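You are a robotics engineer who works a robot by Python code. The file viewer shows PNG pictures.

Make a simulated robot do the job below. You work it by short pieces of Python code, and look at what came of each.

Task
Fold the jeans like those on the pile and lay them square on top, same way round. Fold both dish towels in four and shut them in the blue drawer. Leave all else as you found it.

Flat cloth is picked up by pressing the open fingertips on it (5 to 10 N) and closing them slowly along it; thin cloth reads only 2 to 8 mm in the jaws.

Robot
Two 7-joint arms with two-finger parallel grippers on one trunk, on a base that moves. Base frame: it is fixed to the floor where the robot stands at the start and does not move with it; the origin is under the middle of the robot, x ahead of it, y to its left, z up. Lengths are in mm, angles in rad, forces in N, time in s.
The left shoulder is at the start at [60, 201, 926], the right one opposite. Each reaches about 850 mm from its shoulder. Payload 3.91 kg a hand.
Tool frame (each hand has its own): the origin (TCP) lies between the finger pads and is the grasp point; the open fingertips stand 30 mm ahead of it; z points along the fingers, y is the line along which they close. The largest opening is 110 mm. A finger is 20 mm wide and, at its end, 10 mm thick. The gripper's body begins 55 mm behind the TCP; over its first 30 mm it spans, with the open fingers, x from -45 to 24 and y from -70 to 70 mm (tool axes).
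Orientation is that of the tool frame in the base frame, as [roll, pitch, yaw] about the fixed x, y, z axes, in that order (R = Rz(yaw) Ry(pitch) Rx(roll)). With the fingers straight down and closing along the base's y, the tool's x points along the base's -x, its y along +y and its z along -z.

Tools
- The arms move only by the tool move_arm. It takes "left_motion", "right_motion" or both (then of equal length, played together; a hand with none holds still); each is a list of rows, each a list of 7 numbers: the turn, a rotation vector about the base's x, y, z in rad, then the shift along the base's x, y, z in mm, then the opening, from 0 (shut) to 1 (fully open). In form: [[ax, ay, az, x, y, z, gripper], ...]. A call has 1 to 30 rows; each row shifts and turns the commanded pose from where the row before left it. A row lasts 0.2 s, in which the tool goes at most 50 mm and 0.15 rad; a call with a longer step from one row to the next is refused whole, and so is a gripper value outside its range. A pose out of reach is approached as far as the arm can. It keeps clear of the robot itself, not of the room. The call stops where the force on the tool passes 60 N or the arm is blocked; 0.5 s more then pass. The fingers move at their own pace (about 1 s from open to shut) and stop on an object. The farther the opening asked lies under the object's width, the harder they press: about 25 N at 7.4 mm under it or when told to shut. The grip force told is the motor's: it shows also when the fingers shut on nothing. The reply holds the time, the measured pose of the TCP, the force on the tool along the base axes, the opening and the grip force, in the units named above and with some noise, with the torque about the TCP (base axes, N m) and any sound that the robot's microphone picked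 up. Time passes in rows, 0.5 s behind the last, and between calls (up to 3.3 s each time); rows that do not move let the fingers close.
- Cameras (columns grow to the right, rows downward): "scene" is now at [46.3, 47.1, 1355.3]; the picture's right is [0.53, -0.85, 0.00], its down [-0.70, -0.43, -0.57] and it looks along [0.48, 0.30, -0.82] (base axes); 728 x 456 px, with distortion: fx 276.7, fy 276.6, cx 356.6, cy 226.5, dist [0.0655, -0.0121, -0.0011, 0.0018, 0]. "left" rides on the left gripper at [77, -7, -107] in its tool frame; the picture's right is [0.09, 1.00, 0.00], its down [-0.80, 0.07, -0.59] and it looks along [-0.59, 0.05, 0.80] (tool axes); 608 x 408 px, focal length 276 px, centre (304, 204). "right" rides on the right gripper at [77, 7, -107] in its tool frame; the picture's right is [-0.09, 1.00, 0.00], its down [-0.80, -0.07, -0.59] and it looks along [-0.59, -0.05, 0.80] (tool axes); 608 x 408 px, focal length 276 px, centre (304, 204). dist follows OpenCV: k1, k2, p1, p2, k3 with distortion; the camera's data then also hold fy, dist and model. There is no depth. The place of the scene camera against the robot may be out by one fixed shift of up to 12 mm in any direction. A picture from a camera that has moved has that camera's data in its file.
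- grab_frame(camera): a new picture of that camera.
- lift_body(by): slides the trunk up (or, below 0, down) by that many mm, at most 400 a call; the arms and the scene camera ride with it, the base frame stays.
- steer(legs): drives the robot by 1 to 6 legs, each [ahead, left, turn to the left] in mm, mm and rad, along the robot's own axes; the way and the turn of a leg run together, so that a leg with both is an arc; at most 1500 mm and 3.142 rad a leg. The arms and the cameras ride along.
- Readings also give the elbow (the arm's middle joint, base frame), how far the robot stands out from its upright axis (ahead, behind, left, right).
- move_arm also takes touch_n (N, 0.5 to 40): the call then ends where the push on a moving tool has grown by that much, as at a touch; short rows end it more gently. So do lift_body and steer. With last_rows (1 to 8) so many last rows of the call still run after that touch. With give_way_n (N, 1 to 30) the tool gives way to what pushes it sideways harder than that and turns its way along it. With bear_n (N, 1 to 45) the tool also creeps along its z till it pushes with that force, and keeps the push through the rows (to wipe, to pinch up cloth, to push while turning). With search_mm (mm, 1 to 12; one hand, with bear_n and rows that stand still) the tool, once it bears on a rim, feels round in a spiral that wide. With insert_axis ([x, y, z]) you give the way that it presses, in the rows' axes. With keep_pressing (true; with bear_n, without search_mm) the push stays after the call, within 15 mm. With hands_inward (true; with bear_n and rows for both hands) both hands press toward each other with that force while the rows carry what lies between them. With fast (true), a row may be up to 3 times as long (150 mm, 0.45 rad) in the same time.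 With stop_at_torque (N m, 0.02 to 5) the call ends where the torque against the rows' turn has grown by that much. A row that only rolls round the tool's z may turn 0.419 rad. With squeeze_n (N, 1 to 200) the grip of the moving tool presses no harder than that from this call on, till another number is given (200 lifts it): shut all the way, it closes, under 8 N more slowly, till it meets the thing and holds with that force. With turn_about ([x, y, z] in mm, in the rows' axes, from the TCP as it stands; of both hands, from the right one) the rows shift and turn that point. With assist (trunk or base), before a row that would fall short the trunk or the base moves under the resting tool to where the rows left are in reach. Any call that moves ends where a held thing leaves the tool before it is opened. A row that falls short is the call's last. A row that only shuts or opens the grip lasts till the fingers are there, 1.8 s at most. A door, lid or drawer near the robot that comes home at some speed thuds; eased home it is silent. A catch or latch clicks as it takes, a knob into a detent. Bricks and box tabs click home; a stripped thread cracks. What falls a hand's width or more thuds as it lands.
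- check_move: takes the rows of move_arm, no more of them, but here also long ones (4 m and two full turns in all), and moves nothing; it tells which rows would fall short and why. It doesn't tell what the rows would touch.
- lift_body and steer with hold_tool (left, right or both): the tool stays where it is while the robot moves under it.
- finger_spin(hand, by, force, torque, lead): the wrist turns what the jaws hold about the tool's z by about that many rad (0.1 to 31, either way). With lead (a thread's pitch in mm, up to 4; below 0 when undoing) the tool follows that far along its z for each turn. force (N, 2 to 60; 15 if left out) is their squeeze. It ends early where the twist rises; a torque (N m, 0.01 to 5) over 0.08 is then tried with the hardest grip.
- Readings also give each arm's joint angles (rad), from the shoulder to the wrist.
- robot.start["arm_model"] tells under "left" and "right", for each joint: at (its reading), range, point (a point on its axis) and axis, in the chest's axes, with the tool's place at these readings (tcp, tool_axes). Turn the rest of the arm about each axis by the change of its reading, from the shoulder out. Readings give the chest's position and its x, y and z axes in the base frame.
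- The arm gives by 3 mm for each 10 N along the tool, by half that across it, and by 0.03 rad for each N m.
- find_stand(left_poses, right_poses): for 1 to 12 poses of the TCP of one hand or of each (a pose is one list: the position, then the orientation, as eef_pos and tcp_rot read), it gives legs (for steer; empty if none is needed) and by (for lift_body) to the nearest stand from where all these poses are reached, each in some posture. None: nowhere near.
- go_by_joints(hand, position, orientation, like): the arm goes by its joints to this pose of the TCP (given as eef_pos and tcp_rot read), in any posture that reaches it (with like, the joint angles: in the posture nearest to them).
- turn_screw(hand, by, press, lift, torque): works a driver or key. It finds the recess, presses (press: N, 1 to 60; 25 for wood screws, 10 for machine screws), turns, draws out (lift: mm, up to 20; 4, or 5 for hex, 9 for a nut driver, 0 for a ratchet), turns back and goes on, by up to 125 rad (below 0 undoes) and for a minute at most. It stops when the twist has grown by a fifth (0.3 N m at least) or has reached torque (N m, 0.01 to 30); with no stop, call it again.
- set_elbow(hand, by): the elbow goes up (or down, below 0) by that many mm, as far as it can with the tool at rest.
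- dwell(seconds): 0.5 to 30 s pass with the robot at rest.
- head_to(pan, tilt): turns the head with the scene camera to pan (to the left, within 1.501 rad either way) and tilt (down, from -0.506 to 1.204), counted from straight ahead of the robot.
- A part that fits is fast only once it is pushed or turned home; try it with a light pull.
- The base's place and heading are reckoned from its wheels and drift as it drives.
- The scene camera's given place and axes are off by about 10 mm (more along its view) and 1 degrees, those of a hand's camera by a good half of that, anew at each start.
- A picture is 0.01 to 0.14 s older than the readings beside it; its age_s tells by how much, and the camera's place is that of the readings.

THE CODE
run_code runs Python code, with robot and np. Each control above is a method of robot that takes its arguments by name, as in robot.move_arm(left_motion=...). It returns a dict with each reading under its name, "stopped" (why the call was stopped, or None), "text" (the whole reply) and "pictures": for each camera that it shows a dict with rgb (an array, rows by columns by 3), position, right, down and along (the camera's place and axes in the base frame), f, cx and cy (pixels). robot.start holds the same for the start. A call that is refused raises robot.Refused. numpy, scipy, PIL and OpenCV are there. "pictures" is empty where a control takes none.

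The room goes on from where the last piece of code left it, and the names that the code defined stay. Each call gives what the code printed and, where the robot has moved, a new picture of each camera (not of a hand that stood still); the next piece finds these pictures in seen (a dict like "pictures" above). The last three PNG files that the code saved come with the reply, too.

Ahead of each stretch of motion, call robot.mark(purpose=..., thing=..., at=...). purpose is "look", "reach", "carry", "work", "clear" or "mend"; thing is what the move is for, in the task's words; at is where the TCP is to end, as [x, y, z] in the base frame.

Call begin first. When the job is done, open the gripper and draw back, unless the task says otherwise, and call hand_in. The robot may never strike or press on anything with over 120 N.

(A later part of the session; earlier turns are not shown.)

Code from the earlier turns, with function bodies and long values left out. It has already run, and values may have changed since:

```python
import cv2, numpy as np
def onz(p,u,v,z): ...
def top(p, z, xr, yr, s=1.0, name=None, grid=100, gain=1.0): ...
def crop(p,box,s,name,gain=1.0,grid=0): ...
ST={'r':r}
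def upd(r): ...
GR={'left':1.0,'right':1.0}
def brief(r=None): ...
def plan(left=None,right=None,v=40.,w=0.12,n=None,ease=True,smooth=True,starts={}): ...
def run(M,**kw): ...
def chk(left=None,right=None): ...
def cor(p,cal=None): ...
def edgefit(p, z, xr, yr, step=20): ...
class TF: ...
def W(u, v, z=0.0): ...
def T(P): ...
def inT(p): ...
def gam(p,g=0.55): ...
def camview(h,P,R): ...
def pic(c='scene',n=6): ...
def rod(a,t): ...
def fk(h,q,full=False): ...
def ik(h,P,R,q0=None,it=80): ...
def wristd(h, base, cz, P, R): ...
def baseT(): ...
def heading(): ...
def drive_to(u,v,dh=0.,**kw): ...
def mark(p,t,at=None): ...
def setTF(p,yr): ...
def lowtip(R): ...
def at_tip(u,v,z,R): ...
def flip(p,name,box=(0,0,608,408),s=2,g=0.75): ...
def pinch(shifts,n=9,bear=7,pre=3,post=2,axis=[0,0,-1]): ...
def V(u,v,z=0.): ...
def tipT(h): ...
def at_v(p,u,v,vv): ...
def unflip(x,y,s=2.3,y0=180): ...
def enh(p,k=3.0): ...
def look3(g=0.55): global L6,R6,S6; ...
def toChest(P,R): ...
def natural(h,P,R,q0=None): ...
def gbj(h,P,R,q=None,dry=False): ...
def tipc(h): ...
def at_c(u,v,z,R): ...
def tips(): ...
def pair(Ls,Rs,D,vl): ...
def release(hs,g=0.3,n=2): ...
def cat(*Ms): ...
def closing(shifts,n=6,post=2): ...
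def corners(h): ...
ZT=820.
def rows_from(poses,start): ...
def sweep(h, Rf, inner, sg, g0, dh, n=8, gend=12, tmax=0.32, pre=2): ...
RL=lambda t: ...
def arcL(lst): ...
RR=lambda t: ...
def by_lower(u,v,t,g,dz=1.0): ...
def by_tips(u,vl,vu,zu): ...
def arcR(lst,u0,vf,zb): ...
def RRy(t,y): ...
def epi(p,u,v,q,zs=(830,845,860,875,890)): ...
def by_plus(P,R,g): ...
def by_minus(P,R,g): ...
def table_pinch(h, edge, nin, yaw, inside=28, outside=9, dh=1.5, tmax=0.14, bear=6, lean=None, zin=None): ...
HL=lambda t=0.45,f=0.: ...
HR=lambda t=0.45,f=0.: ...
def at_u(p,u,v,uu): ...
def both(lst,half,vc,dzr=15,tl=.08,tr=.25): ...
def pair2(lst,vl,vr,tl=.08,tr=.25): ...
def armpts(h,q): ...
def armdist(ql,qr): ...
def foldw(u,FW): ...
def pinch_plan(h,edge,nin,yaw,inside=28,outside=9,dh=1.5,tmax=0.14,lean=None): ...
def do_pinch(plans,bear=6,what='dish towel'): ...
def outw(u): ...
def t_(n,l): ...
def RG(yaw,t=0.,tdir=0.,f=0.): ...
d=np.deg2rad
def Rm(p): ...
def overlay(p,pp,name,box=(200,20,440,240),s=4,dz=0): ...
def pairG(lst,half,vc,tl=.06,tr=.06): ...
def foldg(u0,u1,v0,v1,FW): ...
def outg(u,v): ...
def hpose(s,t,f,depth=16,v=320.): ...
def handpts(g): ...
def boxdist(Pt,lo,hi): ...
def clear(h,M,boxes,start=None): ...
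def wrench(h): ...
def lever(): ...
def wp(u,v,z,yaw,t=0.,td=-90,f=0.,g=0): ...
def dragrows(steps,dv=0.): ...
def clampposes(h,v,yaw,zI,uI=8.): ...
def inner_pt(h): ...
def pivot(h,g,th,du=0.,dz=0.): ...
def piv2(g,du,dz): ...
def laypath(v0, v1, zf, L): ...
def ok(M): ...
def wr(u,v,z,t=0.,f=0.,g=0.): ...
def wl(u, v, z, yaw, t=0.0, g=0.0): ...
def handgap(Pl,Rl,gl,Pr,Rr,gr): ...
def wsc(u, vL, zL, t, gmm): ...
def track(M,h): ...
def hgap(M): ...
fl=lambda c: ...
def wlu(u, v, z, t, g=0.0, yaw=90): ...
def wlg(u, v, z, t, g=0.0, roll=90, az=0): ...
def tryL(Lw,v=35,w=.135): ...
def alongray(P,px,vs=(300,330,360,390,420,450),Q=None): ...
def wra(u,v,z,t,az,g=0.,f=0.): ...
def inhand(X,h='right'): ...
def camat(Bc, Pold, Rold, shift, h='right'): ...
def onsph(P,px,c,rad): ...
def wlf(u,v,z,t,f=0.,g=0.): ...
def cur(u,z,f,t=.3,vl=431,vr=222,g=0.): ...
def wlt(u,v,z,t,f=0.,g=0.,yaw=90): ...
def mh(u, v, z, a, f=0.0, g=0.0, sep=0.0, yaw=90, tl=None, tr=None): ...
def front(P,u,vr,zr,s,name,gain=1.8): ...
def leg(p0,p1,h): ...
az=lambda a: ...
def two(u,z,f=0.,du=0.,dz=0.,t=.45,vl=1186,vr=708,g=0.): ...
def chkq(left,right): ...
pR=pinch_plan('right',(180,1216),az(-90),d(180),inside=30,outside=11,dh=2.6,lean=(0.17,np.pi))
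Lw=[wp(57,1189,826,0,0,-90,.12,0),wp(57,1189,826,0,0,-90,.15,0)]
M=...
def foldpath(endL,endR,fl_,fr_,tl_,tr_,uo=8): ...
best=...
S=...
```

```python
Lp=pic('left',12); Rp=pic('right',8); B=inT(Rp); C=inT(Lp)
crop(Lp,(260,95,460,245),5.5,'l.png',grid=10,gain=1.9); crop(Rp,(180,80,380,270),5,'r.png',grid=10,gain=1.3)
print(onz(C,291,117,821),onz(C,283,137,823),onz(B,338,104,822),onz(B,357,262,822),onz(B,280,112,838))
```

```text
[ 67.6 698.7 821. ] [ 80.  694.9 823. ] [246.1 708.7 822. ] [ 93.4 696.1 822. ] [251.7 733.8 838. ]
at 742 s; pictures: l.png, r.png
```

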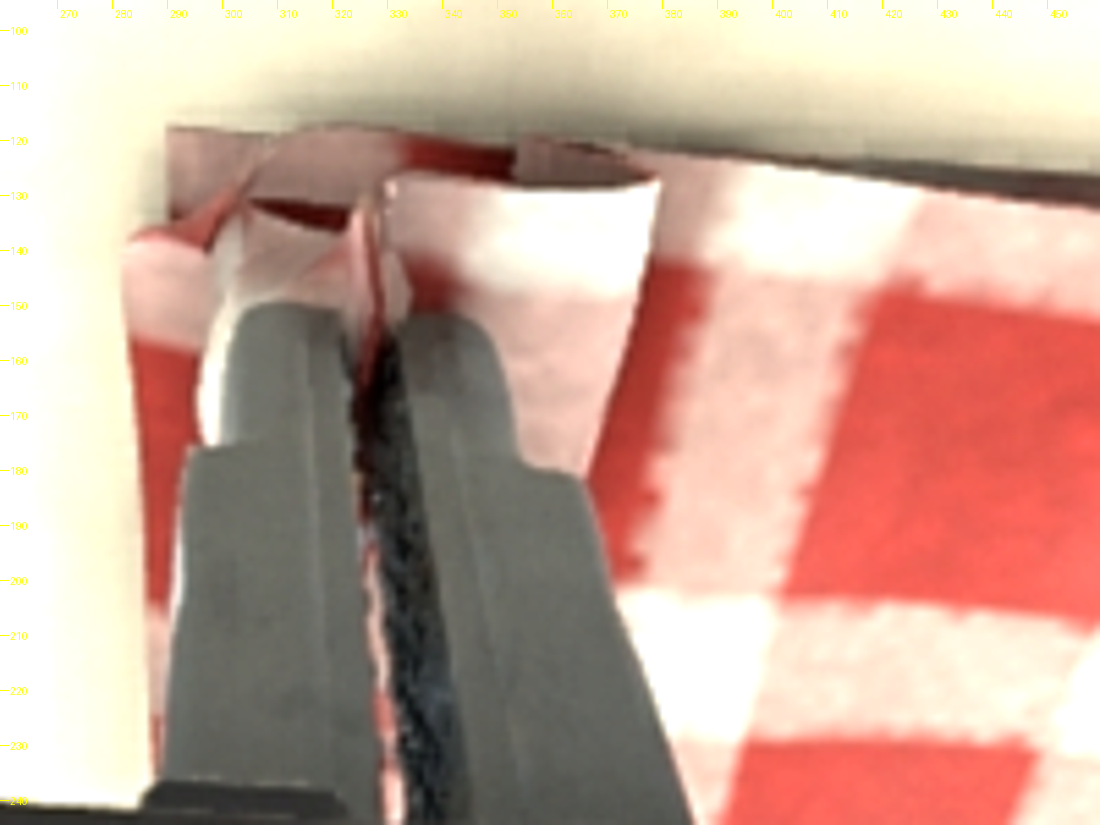

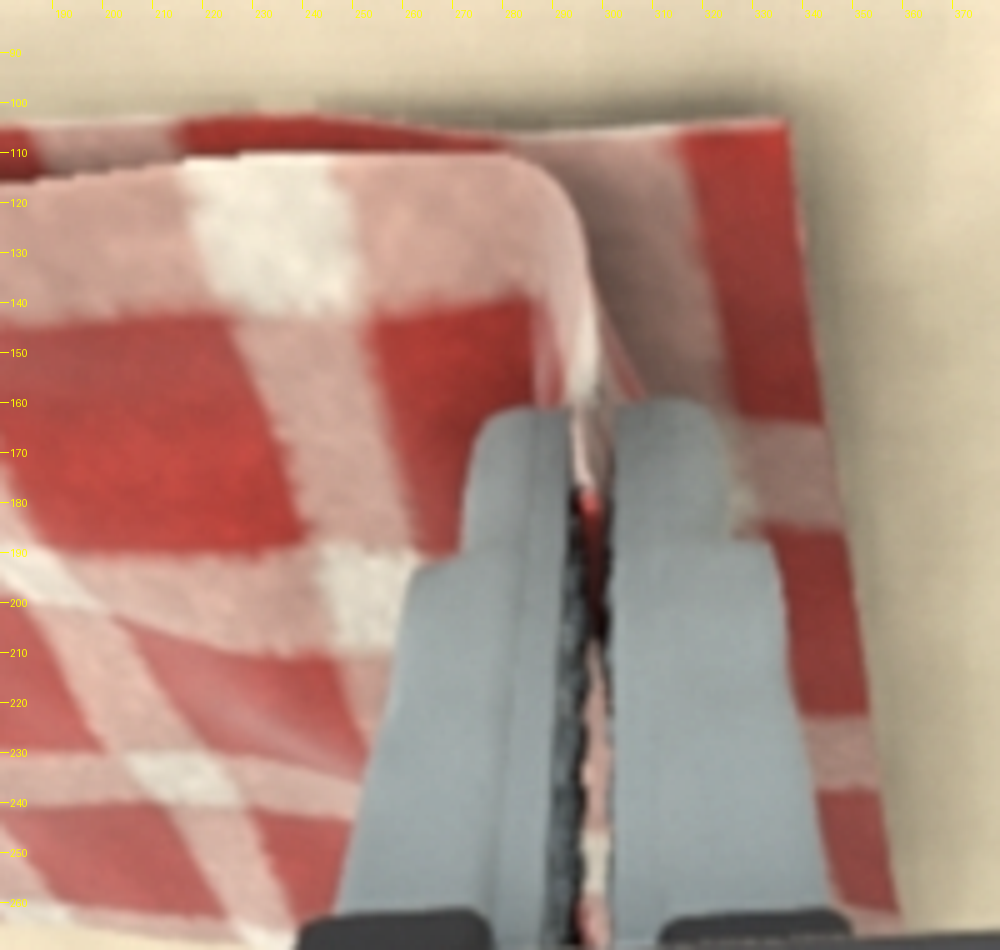

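```python
L=[wp(86,752,905,0,.1,-90,0),wp(84,815,985,0,.1,-90,0),wp(82,880,1035,0,.1,-90,0)]
R=[wp(209,760,903,180,.15,90,-.2),wp(206,822,980,180,.15,90,-.2),wp(203,886,1028,180,.15,90,-.22)]
M=plan(left=L,right=R,v=35); print(min(hgap(M)))
if ok(M):
    mark('mend','red dish towel',L[-1][0]); run(M); tips()
    Lp=pic('left',8); Rp=pic('right',4); crop(Lp,(230,40,460,245),4.5,'l.png',grid=10,gain=1.7)
```

```text
24
every row is in reach
left tip [  81.8  882.7 1034.3] gap 4.0 g 4.1 F [-0.8, -1.0, -0.8]
right tip [ 204.6  887.4 1027.8] gap 3.0 g 24.8 F [-0.1, 0.4, -0.1]
at 745 s; pictures: scene, right, left, l.png
```

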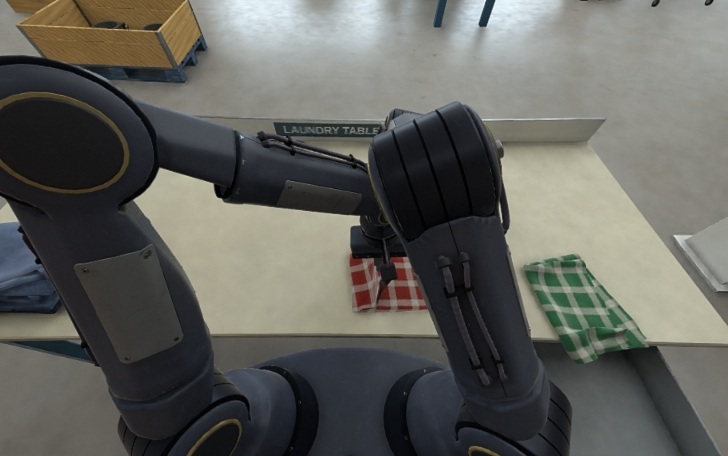

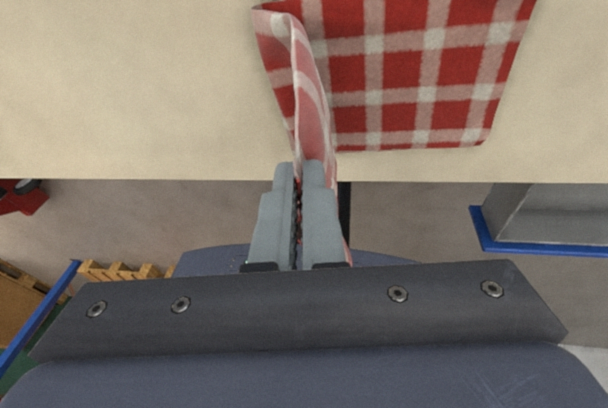

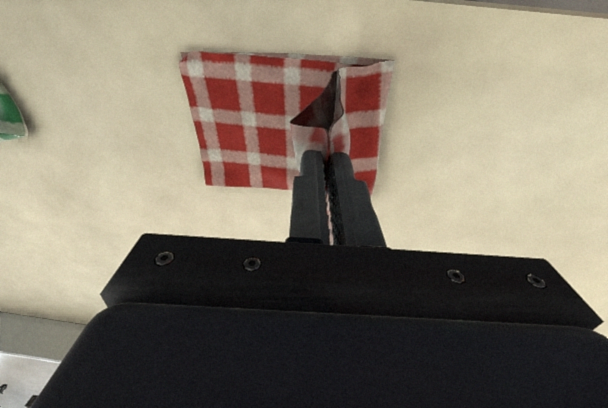

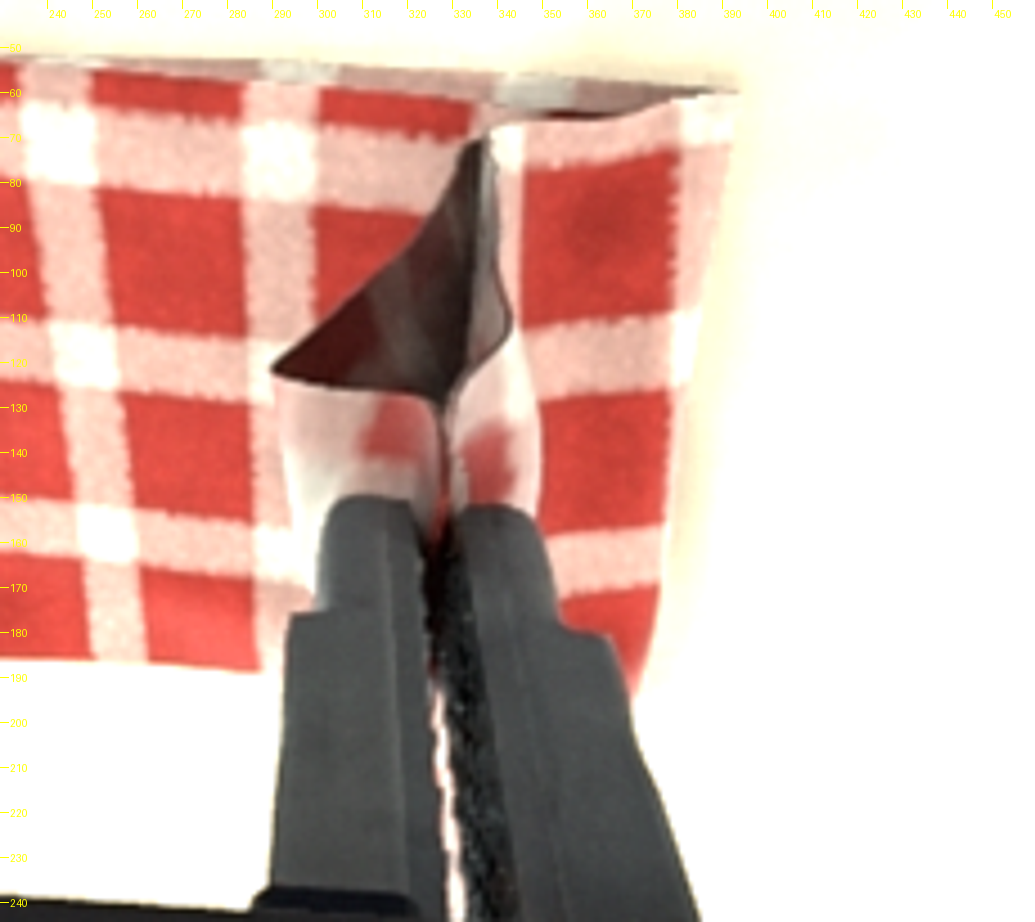

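```python
def fp2(fl_,fr_,tl_,tr_):
    pts=[(940,1056),(978,1050),(930,1036),(850,1008),(780,945),(740,885),(724,842)]
    L=[];R=[]
    for v,z in pts:
        a=(978-v)/254
        L.append(wp(76+9*a,v,z,0,tl_,-90,fl_)); R.append(wp(200+10*a,v+7,z-3,180,tr_,90,fr_))
    return L,R
best=None
for var in ((0,-.22,.15,.2),(0,-.25,.25,.25),(0,-.3,.3,.3),(0,-.35,.4,.35)):
    L,R=fp2(*var); Mx=plan(left=L,right=R,v=30); t=robot.check_move(**Mx)['text']
    print(var,len(Mx['left_motion']),min(hgap(Mx)),t[:150])
    if 'every row is in reach' in t: best=(Mx,L,R); break
if best:
    mark('work','red dish towel',best[1][-1][0]); run(best[0]); tips()
    S=pic('scene',6);Rp=pic('right',6); Lp=pic('left',8); top(inT(gam(S,.8)),824,(20,280),(650,1020),2.8,'s.png',20); crop(Lp,(260,95,460,245),5.5,'l.png',grid=10,gain=1.8)
```

```text
(0, -0.22, 0.15, 0.2) 18 26 every row is in reach
left tip [ 85.2 723.5 842. ] gap 4.0 g 3.0 F [-0.7, -0.8, -0.5]
right tip [210.9 731.7 839.2] gap 3.0 g 25.3 F [-0.2, 0.1, 1.2]
at 750 s; pictures: scene, right, left, s.png, l.png
```

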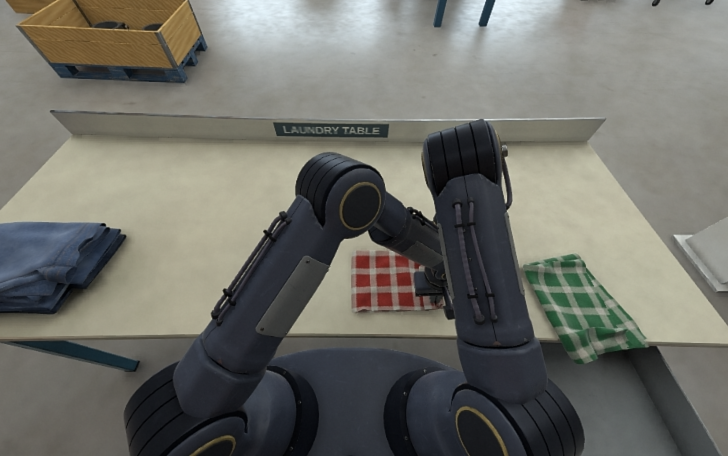

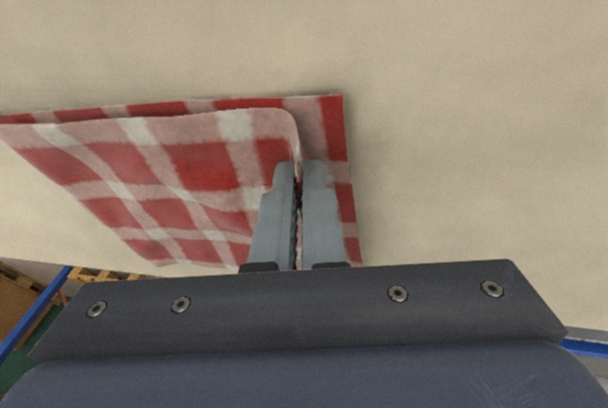

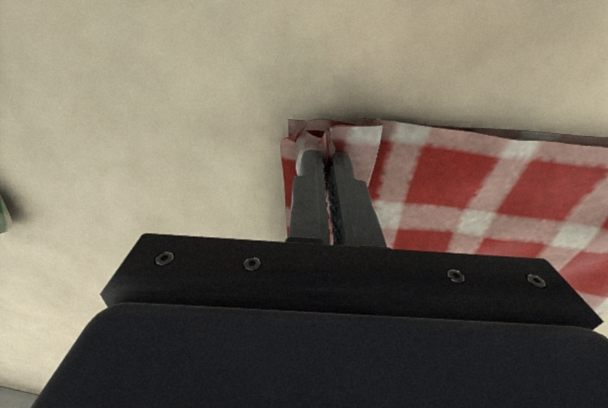

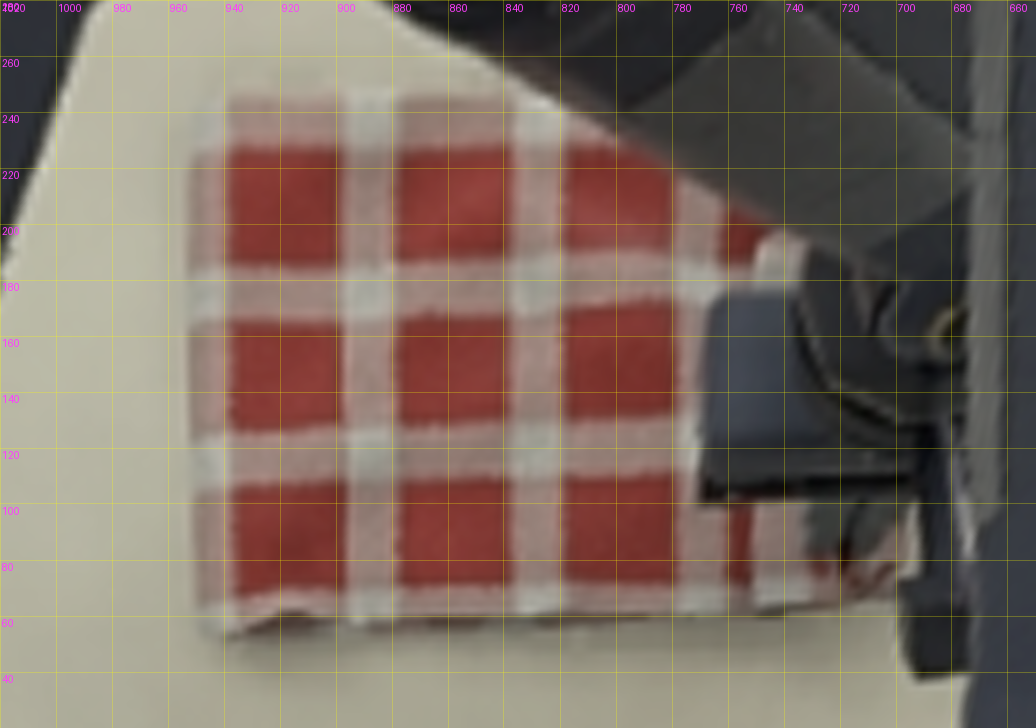

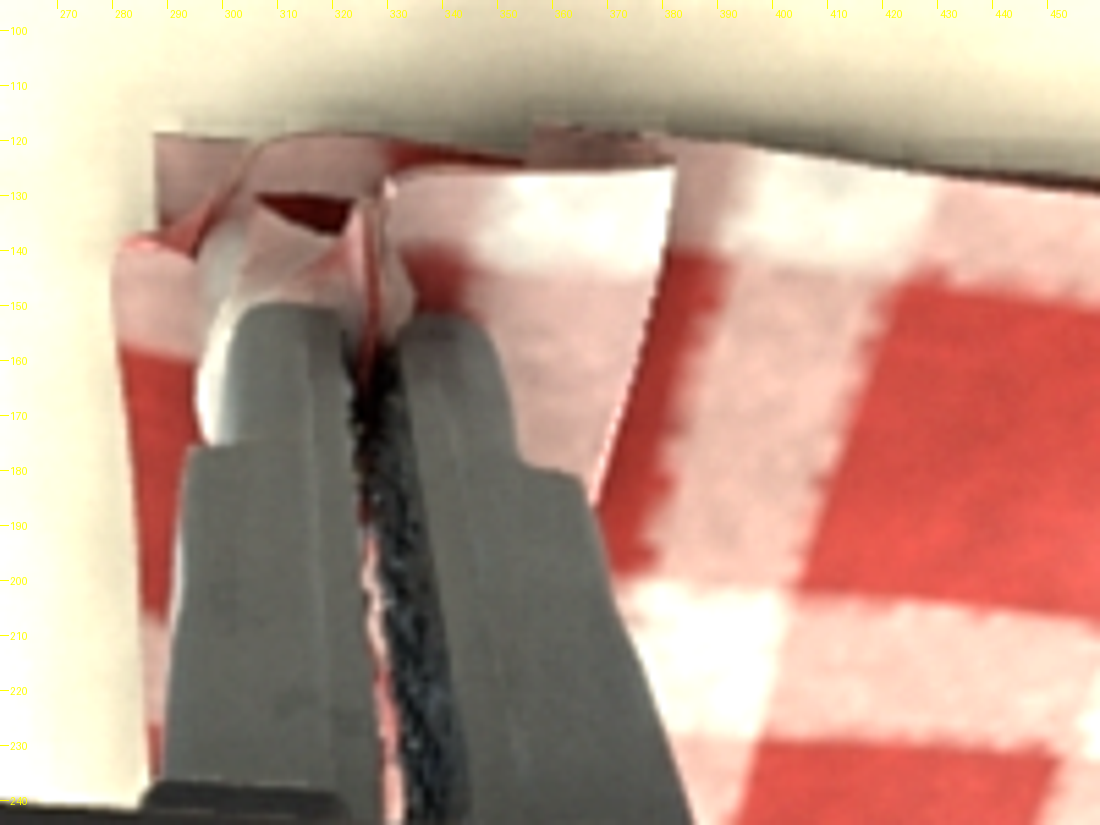

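```python
M=plan(left=[wp(86,712,848,0,.1,-90,0),wp(87,700,838,0,.1,-90,0)],right=[wp(212,728,842,180,.2,90,-.22),wp(212,725,835,180,.2,90,-.22)],n=3)
rel=release(('left','right'),.28,2); GR['left']=GR['right']=0.
sL=track(M,'left')[-1]; sR=track(M,'right')[-1]
M3=plan(left=[wp(87,690,865,0,.1,-90,0,.28),wp(85,720,920,0,.1,-90,0,.28),wp(85,830,960,-10,.15,-90,0,.1)],right=[wp(214,712,865,180,.2,90,-.22,.28),wp(222,690,920,175,.2,90,-.2,.28),wp(230,650,950,150,.2,90,-.1,.1)],v=30,starts={'left':(sL[0],sL[1],.28),'right':(sR[0],sR[1],.28)})
MM=cat(M,rel,M3); print(len(MM['left_motion']),min(hgap(MM)))
if ok(MM):
    mark('work','red dish towel',W(87,700,868)); run(cat(M,rel)); mark('clear','red dish towel',W(85,830,990)); run(M3); brief()
    S=pic('scene',6);Rp=pic('right',6); Lp=pic('left',6)
    for P,nm in ((S,'s.png'),(Rp,'r.png'),(Lp,'l.png')): top(inT(gam(P,.8)),824,(20,290),(640,1000),2.8,nm,20)
```

```text
14 27
every row is in reach
t 754.3 stopped: None | base [225.0, 976.2, -0.042] chest z 1144.2
  left [549.5, 850.3, 990.2] [-2.991, 0.023, 2.922] F [-0.8, -1.1, -0.4] gap 16.0 g 0.1 elb [501.0, 1109.0, 1403.0]
  right [688.1, 653.1, 978.8] [-3.016, 0.187, -0.569] F [-0.1, 0.6, 0.2] gap 11.5 g 0.1 elb [530.0, 792.0, 1366.0]
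  >> left joints allow a turn about the tool's z of [4.538, -3.142]
  >> right joints allow a turn about the tool's z of [1.92, -2.967]
at 754 s; pictures: scene, right, left, s.png, r.png, l.png
```

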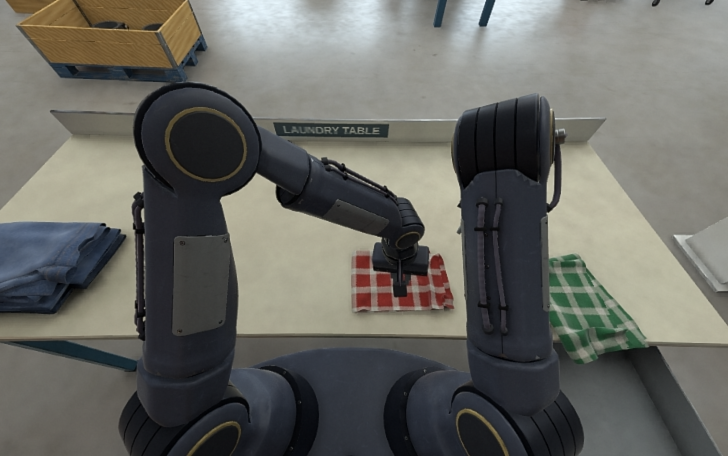

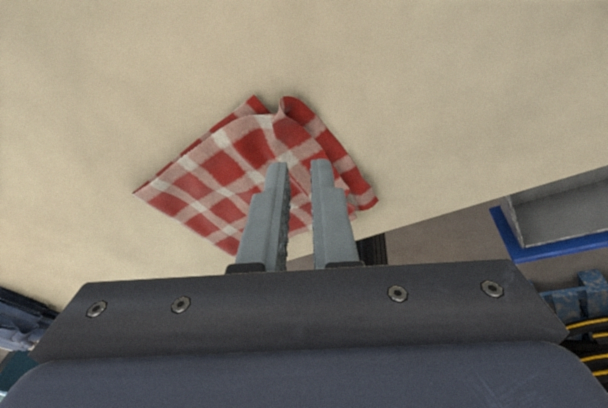

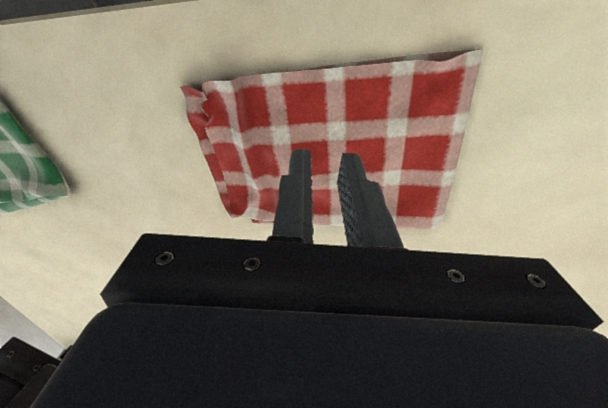

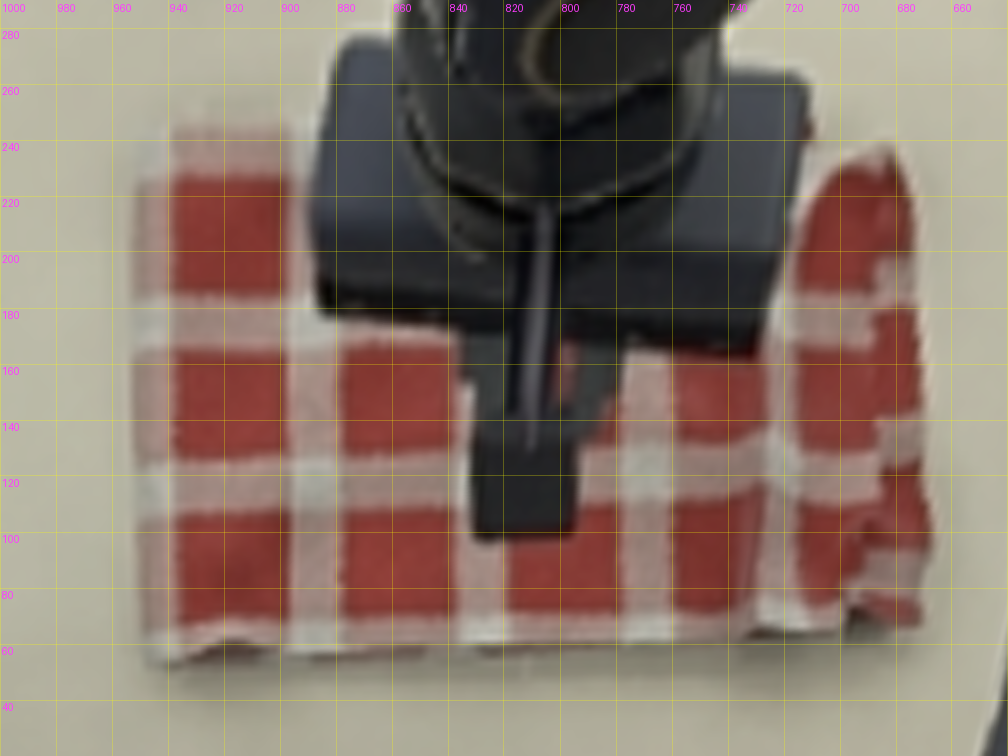

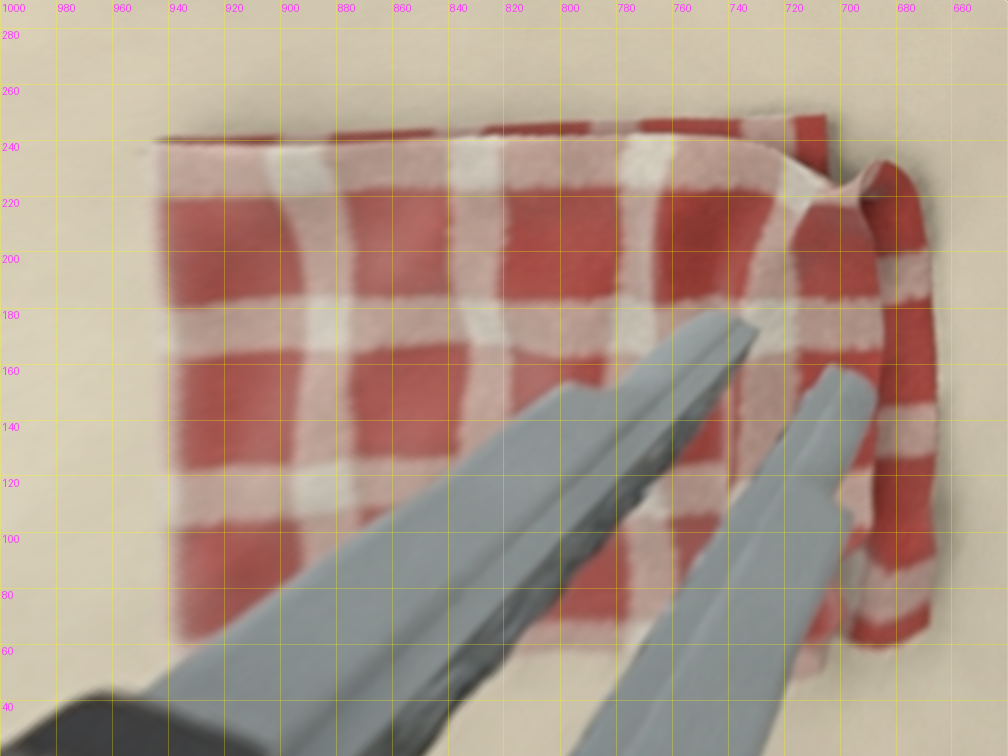

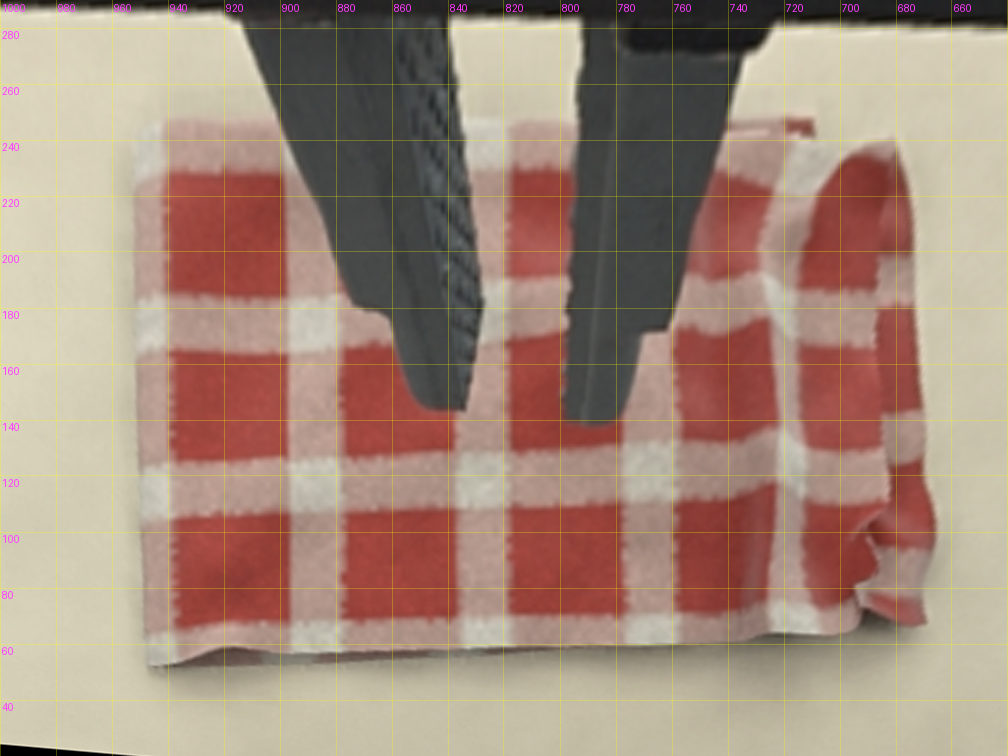

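```python
b=ST['r']['robot x, y, heading']; h0=heading(); p0=T([b[0],b[1],0])[:2]
legs=[leg(p0,(-470,790),h0)+[0.],leg((-470,790),(-495,470),h0)+[float(TF.a-h0)]]
print(legs); mark('reach','green dish towel',W(-15,180,950))
upd(robot.steer(legs=legs)); brief(); tips()
S=pic('scene',8); c,n,sd=edgefit(cor(S),ZT,lambda y:TF.o[0]-np.tan(TF.a)*(y-TF.o[1]),(560,1400)); print(-np.arctan(c[0]),np.polyval(c,600.),W(0,580,0),n,sd)
b=ST['r']['robot x, y, heading']; print(T([b[0],b[1],0]))
```

```text
[[-225.78342585254182, -155.50574360310074, 0.0], [-25.756389776463926, -319.9400074790317, -0.0023639385423179365]]
t 758.4 stopped: None | base [-51.3, 510.8, -0.039] chest z 1144.2
  left [272.7, 381.9, 990.0] [-2.992, 0.023, 2.925] F [-0.8, -0.9, -0.5] gap 11.0 g 0.1 elb [223.0, 641.0, 1403.0]
  right [411.8, 185.0, 979.1] [-3.016, 0.187, -0.565] F [0.3, 0.4, 0.5] gap 11.5 g 0.2 elb [253.0, 324.0, 1366.0]
left tip [-169.9  350.   960.3] gap 11.0 g 0.1 F [-0.8, -0.9, -0.5]
right tip [-24.9 170.2 949.9] gap 11.5 g 0.2 F [0.3, 0.4, 0.5]
-0.041291166412810526 457.0580265951045 [452.7 599.4   0. ] 27 0.45832764315218716
[-499.4  468.5    0. ]
at 758 s; pictures: scene, right, left
```

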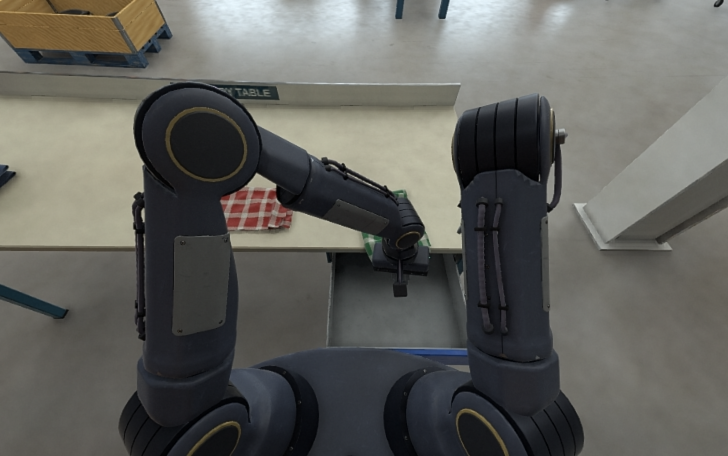

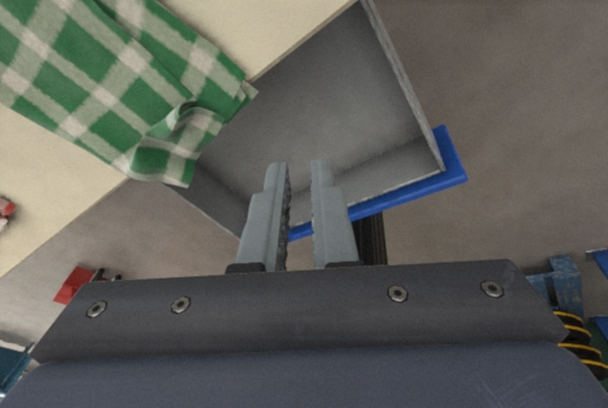

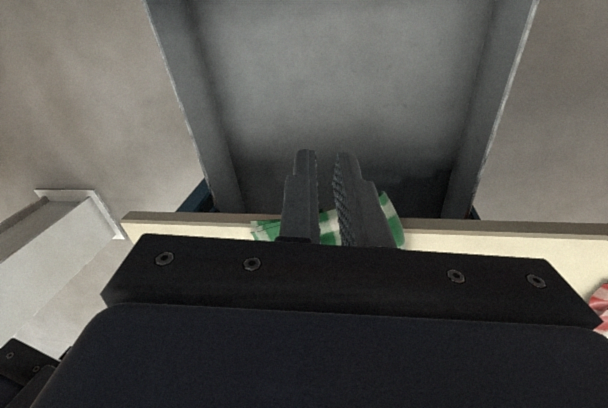

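```python
setTF(S,(560,1400))
Rp=pic('right',6); Lp=pic('left',6); A=inT(S);B=inT(Rp);C=inT(Lp)
crop(Rp,(0,0,608,300),2,'r.png',grid=20); crop(Lp,(60,0,608,260),2,'l.png',grid=20); top(inT(gam(Rp,.8)),824,(-80,270),(190,480),2.8,'t.png',20)
print('edge R',onz(B,248,82,820),onz(B,355,2,820),onz(B,128,179,820),onz(B,2,278,820))
print('edge L',onz(C,125,219,820),onz(C,240,222,820),onz(C,450,229,820),onz(C,600,235,820))
print('wall tops',onz(C,146,2,727),onz(C,209,180,727),onz(C,537,2,727),onz(C,478,185,727),onz(B,443,168,727),onz(B,372,3,727))
```

```text
TF -0.041291166412810526 [433.1  20.    0. ] 27 0.45832764315218716
edge R [ -1.4 223.4 820. ] [ -3.3 117.1 820. ] [ -4.4 448.2 820. ] [  -7.8 1076.5  820. ]
edge L [ -7.6  21.1 820. ] [ -9.7 209.7 820. ] [-10.4 485.4 820. ] [ -9.2 643.8 820. ]
wall tops [-268.7  119.6  727. ] [-21.5 122.8 727. ] [-231.4  542.6  727. ] [-16.  544.6 727. ] [-274.7  114.6  727. ] [-31.3 111.1 727. ]
at 758 s; pictures: r.png, l.png, t.png
```

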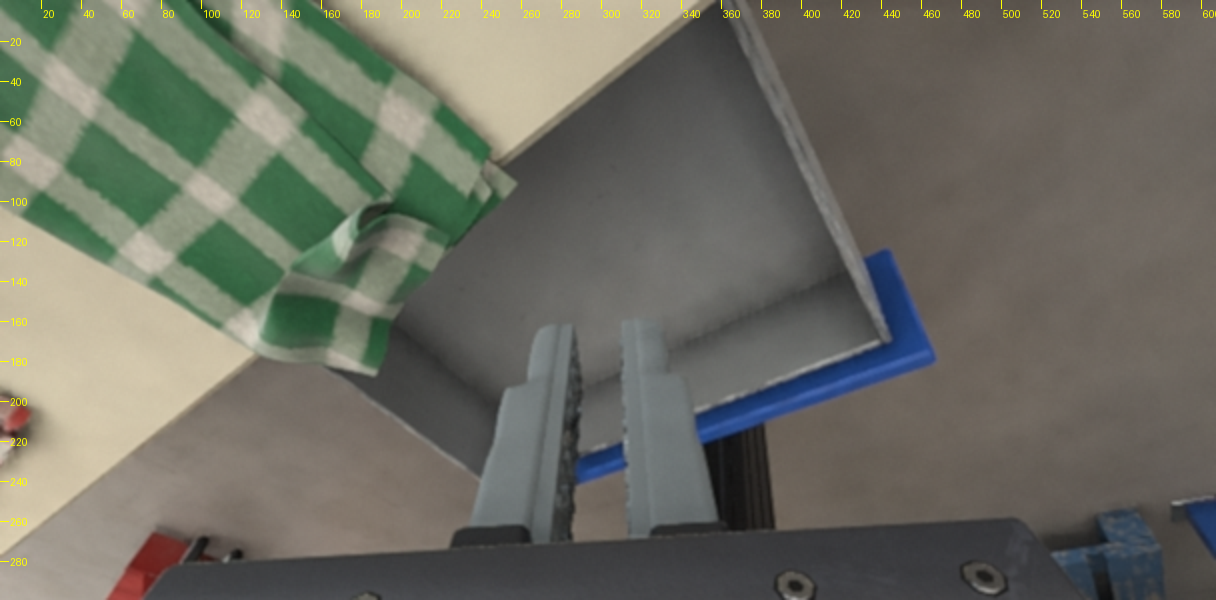

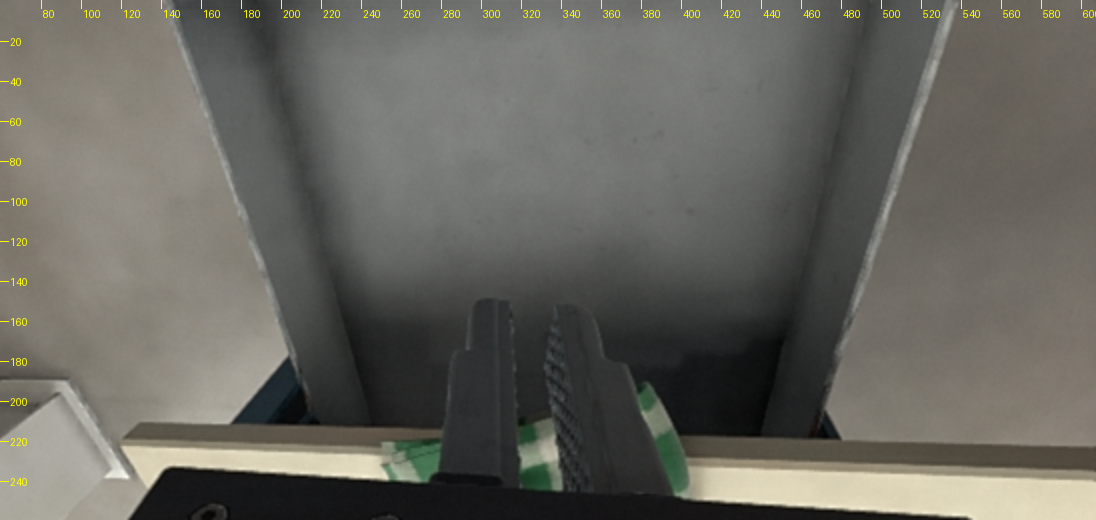

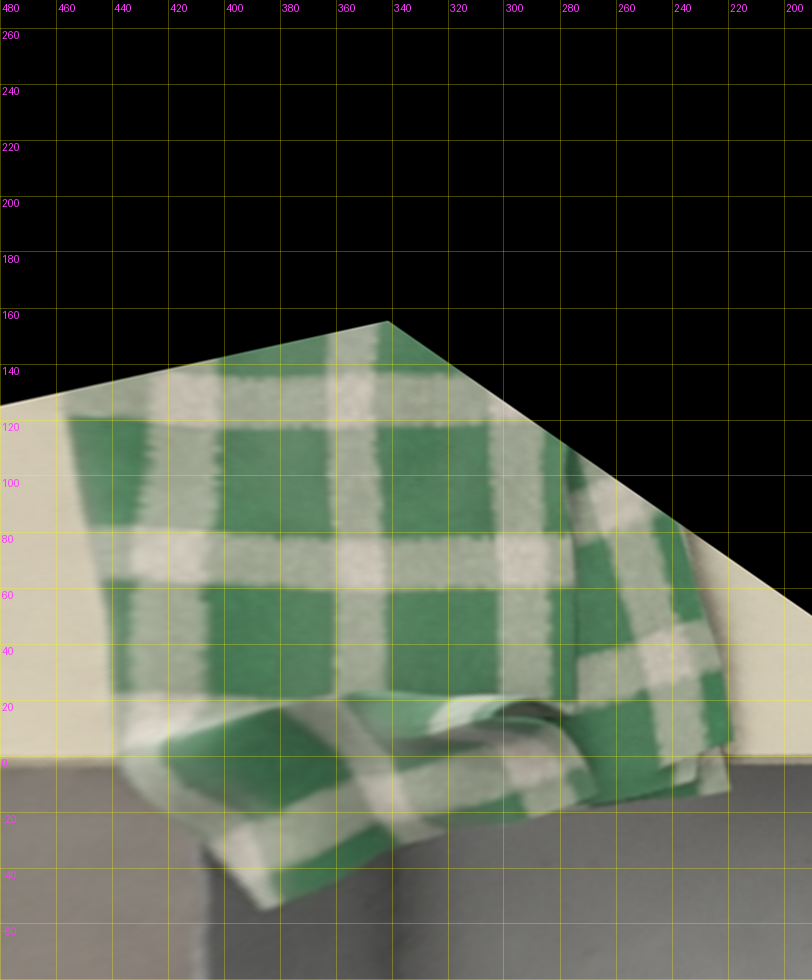

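```python
g=.72
Rw=[wp(60,290,915,185,.05,90,0,g),wp(103,340,860,195,0,90,0,g),wp(103,340,829,195,0,90,0,g)]
Lw=[wp(-130,470,960,-50,.15,-90,0,.3),wp(-80,560,950,-80,.25,-90,0,.3),wp(-70,570,945,-90,.25,-90,0,.3)]
M=plan(left=Lw,right=Rw,v=30,w=.13)
drag=[wp(150,340,825,190,0,90,0,g),wp(155,336,825,150,0,90,0,g),wp(145,330,825,110,0,90,0,g),wp(110,326,825,92,0,90,0,g),wp(54,325,825,90,0,90,0,g)]
print(len(M['left_motion']),min(hgap(M))); chk(right=Rw+drag)
if ok(M):
    mark('reach','green dish towel',Rw[-1][0]); run(M)
    upd(robot.move_arm(right_motion=[[0,0,0,0,0,0,g]]*2,bear_n=5,insert_axis=[0,0,-1])); tips()
    zt=tipc('right')[2]
    drag=[wp(u,v,zt,y,0,90,0,g) for u,v,y in ((150,340,190),(155,336,150),(145,330,110),(110,326,92),(54,325,90))]
    Md=plan(right=drag,v=16,w=.13); print(len(Md['right_motion']))
    if ok(Md):
        mark('work','green dish towel',drag[-1][0]); run(Md,bear_n=5,insert_axis=[0,0,-1]); brief(); tips()
        S=pic('scene',6); Lp=pic('left',6); top(inT(gam(S,.8)),824,(-80,220),(150,520),2.8,'s.png',20); top(inT(gam(Lp,.8)),824,(-80,220),(150,520),2.8,'l.png',20)
```

```text
13 108
right hand would fall short: row 2, 3, 4, 5, 6, 7, 8 (row 2: the arm would meet the other arm; short by 9.0 mm and 0.017 rad; another posture of the arm reaches the last pose; with assist the robot looks for a place from which the rows are in reach)
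every row is in reach
left tip [-70.5 570.  944.7] gap 32.2 g 0.0 F [-0.8, -0.9, -0.6]
right tip [102.8 340.2 825.3] gap 78.9 g 0.1 F [0.0, 0.3, 0.5]
23
every row is in reach
t 767.9 stopped: None | base [-51.3, 510.7, -0.039] chest z 1143.4
  left [386.5, 600.1, 973.9] [-3.136, 0.251, 1.529] F [-1.0, -1.0, -0.5] gap 32.2 g 0.0 elb [236.0, 860.0, 1348.0]
  right [501.9, 342.3, 853.8] [-3.14, -0.007, -1.611] F [1.3, 0.3, 4.9] gap 78.7 g 0.1 elb [277.0, 472.0, 1237.0]
  >> right joints allow a turn about the tool's z of [1.92, -4.363]
left tip [-70.7 570.2 944.8] gap 32.2 g 0.0 F [-1.0, -1.0, -0.5]
right tip [ 55.5 324.7 823.8] gap 78.7 g 0.1 F [1.3, 0.3, 4.9]
at 768 s; pictures: scene, right, left, s.png, l.png
```

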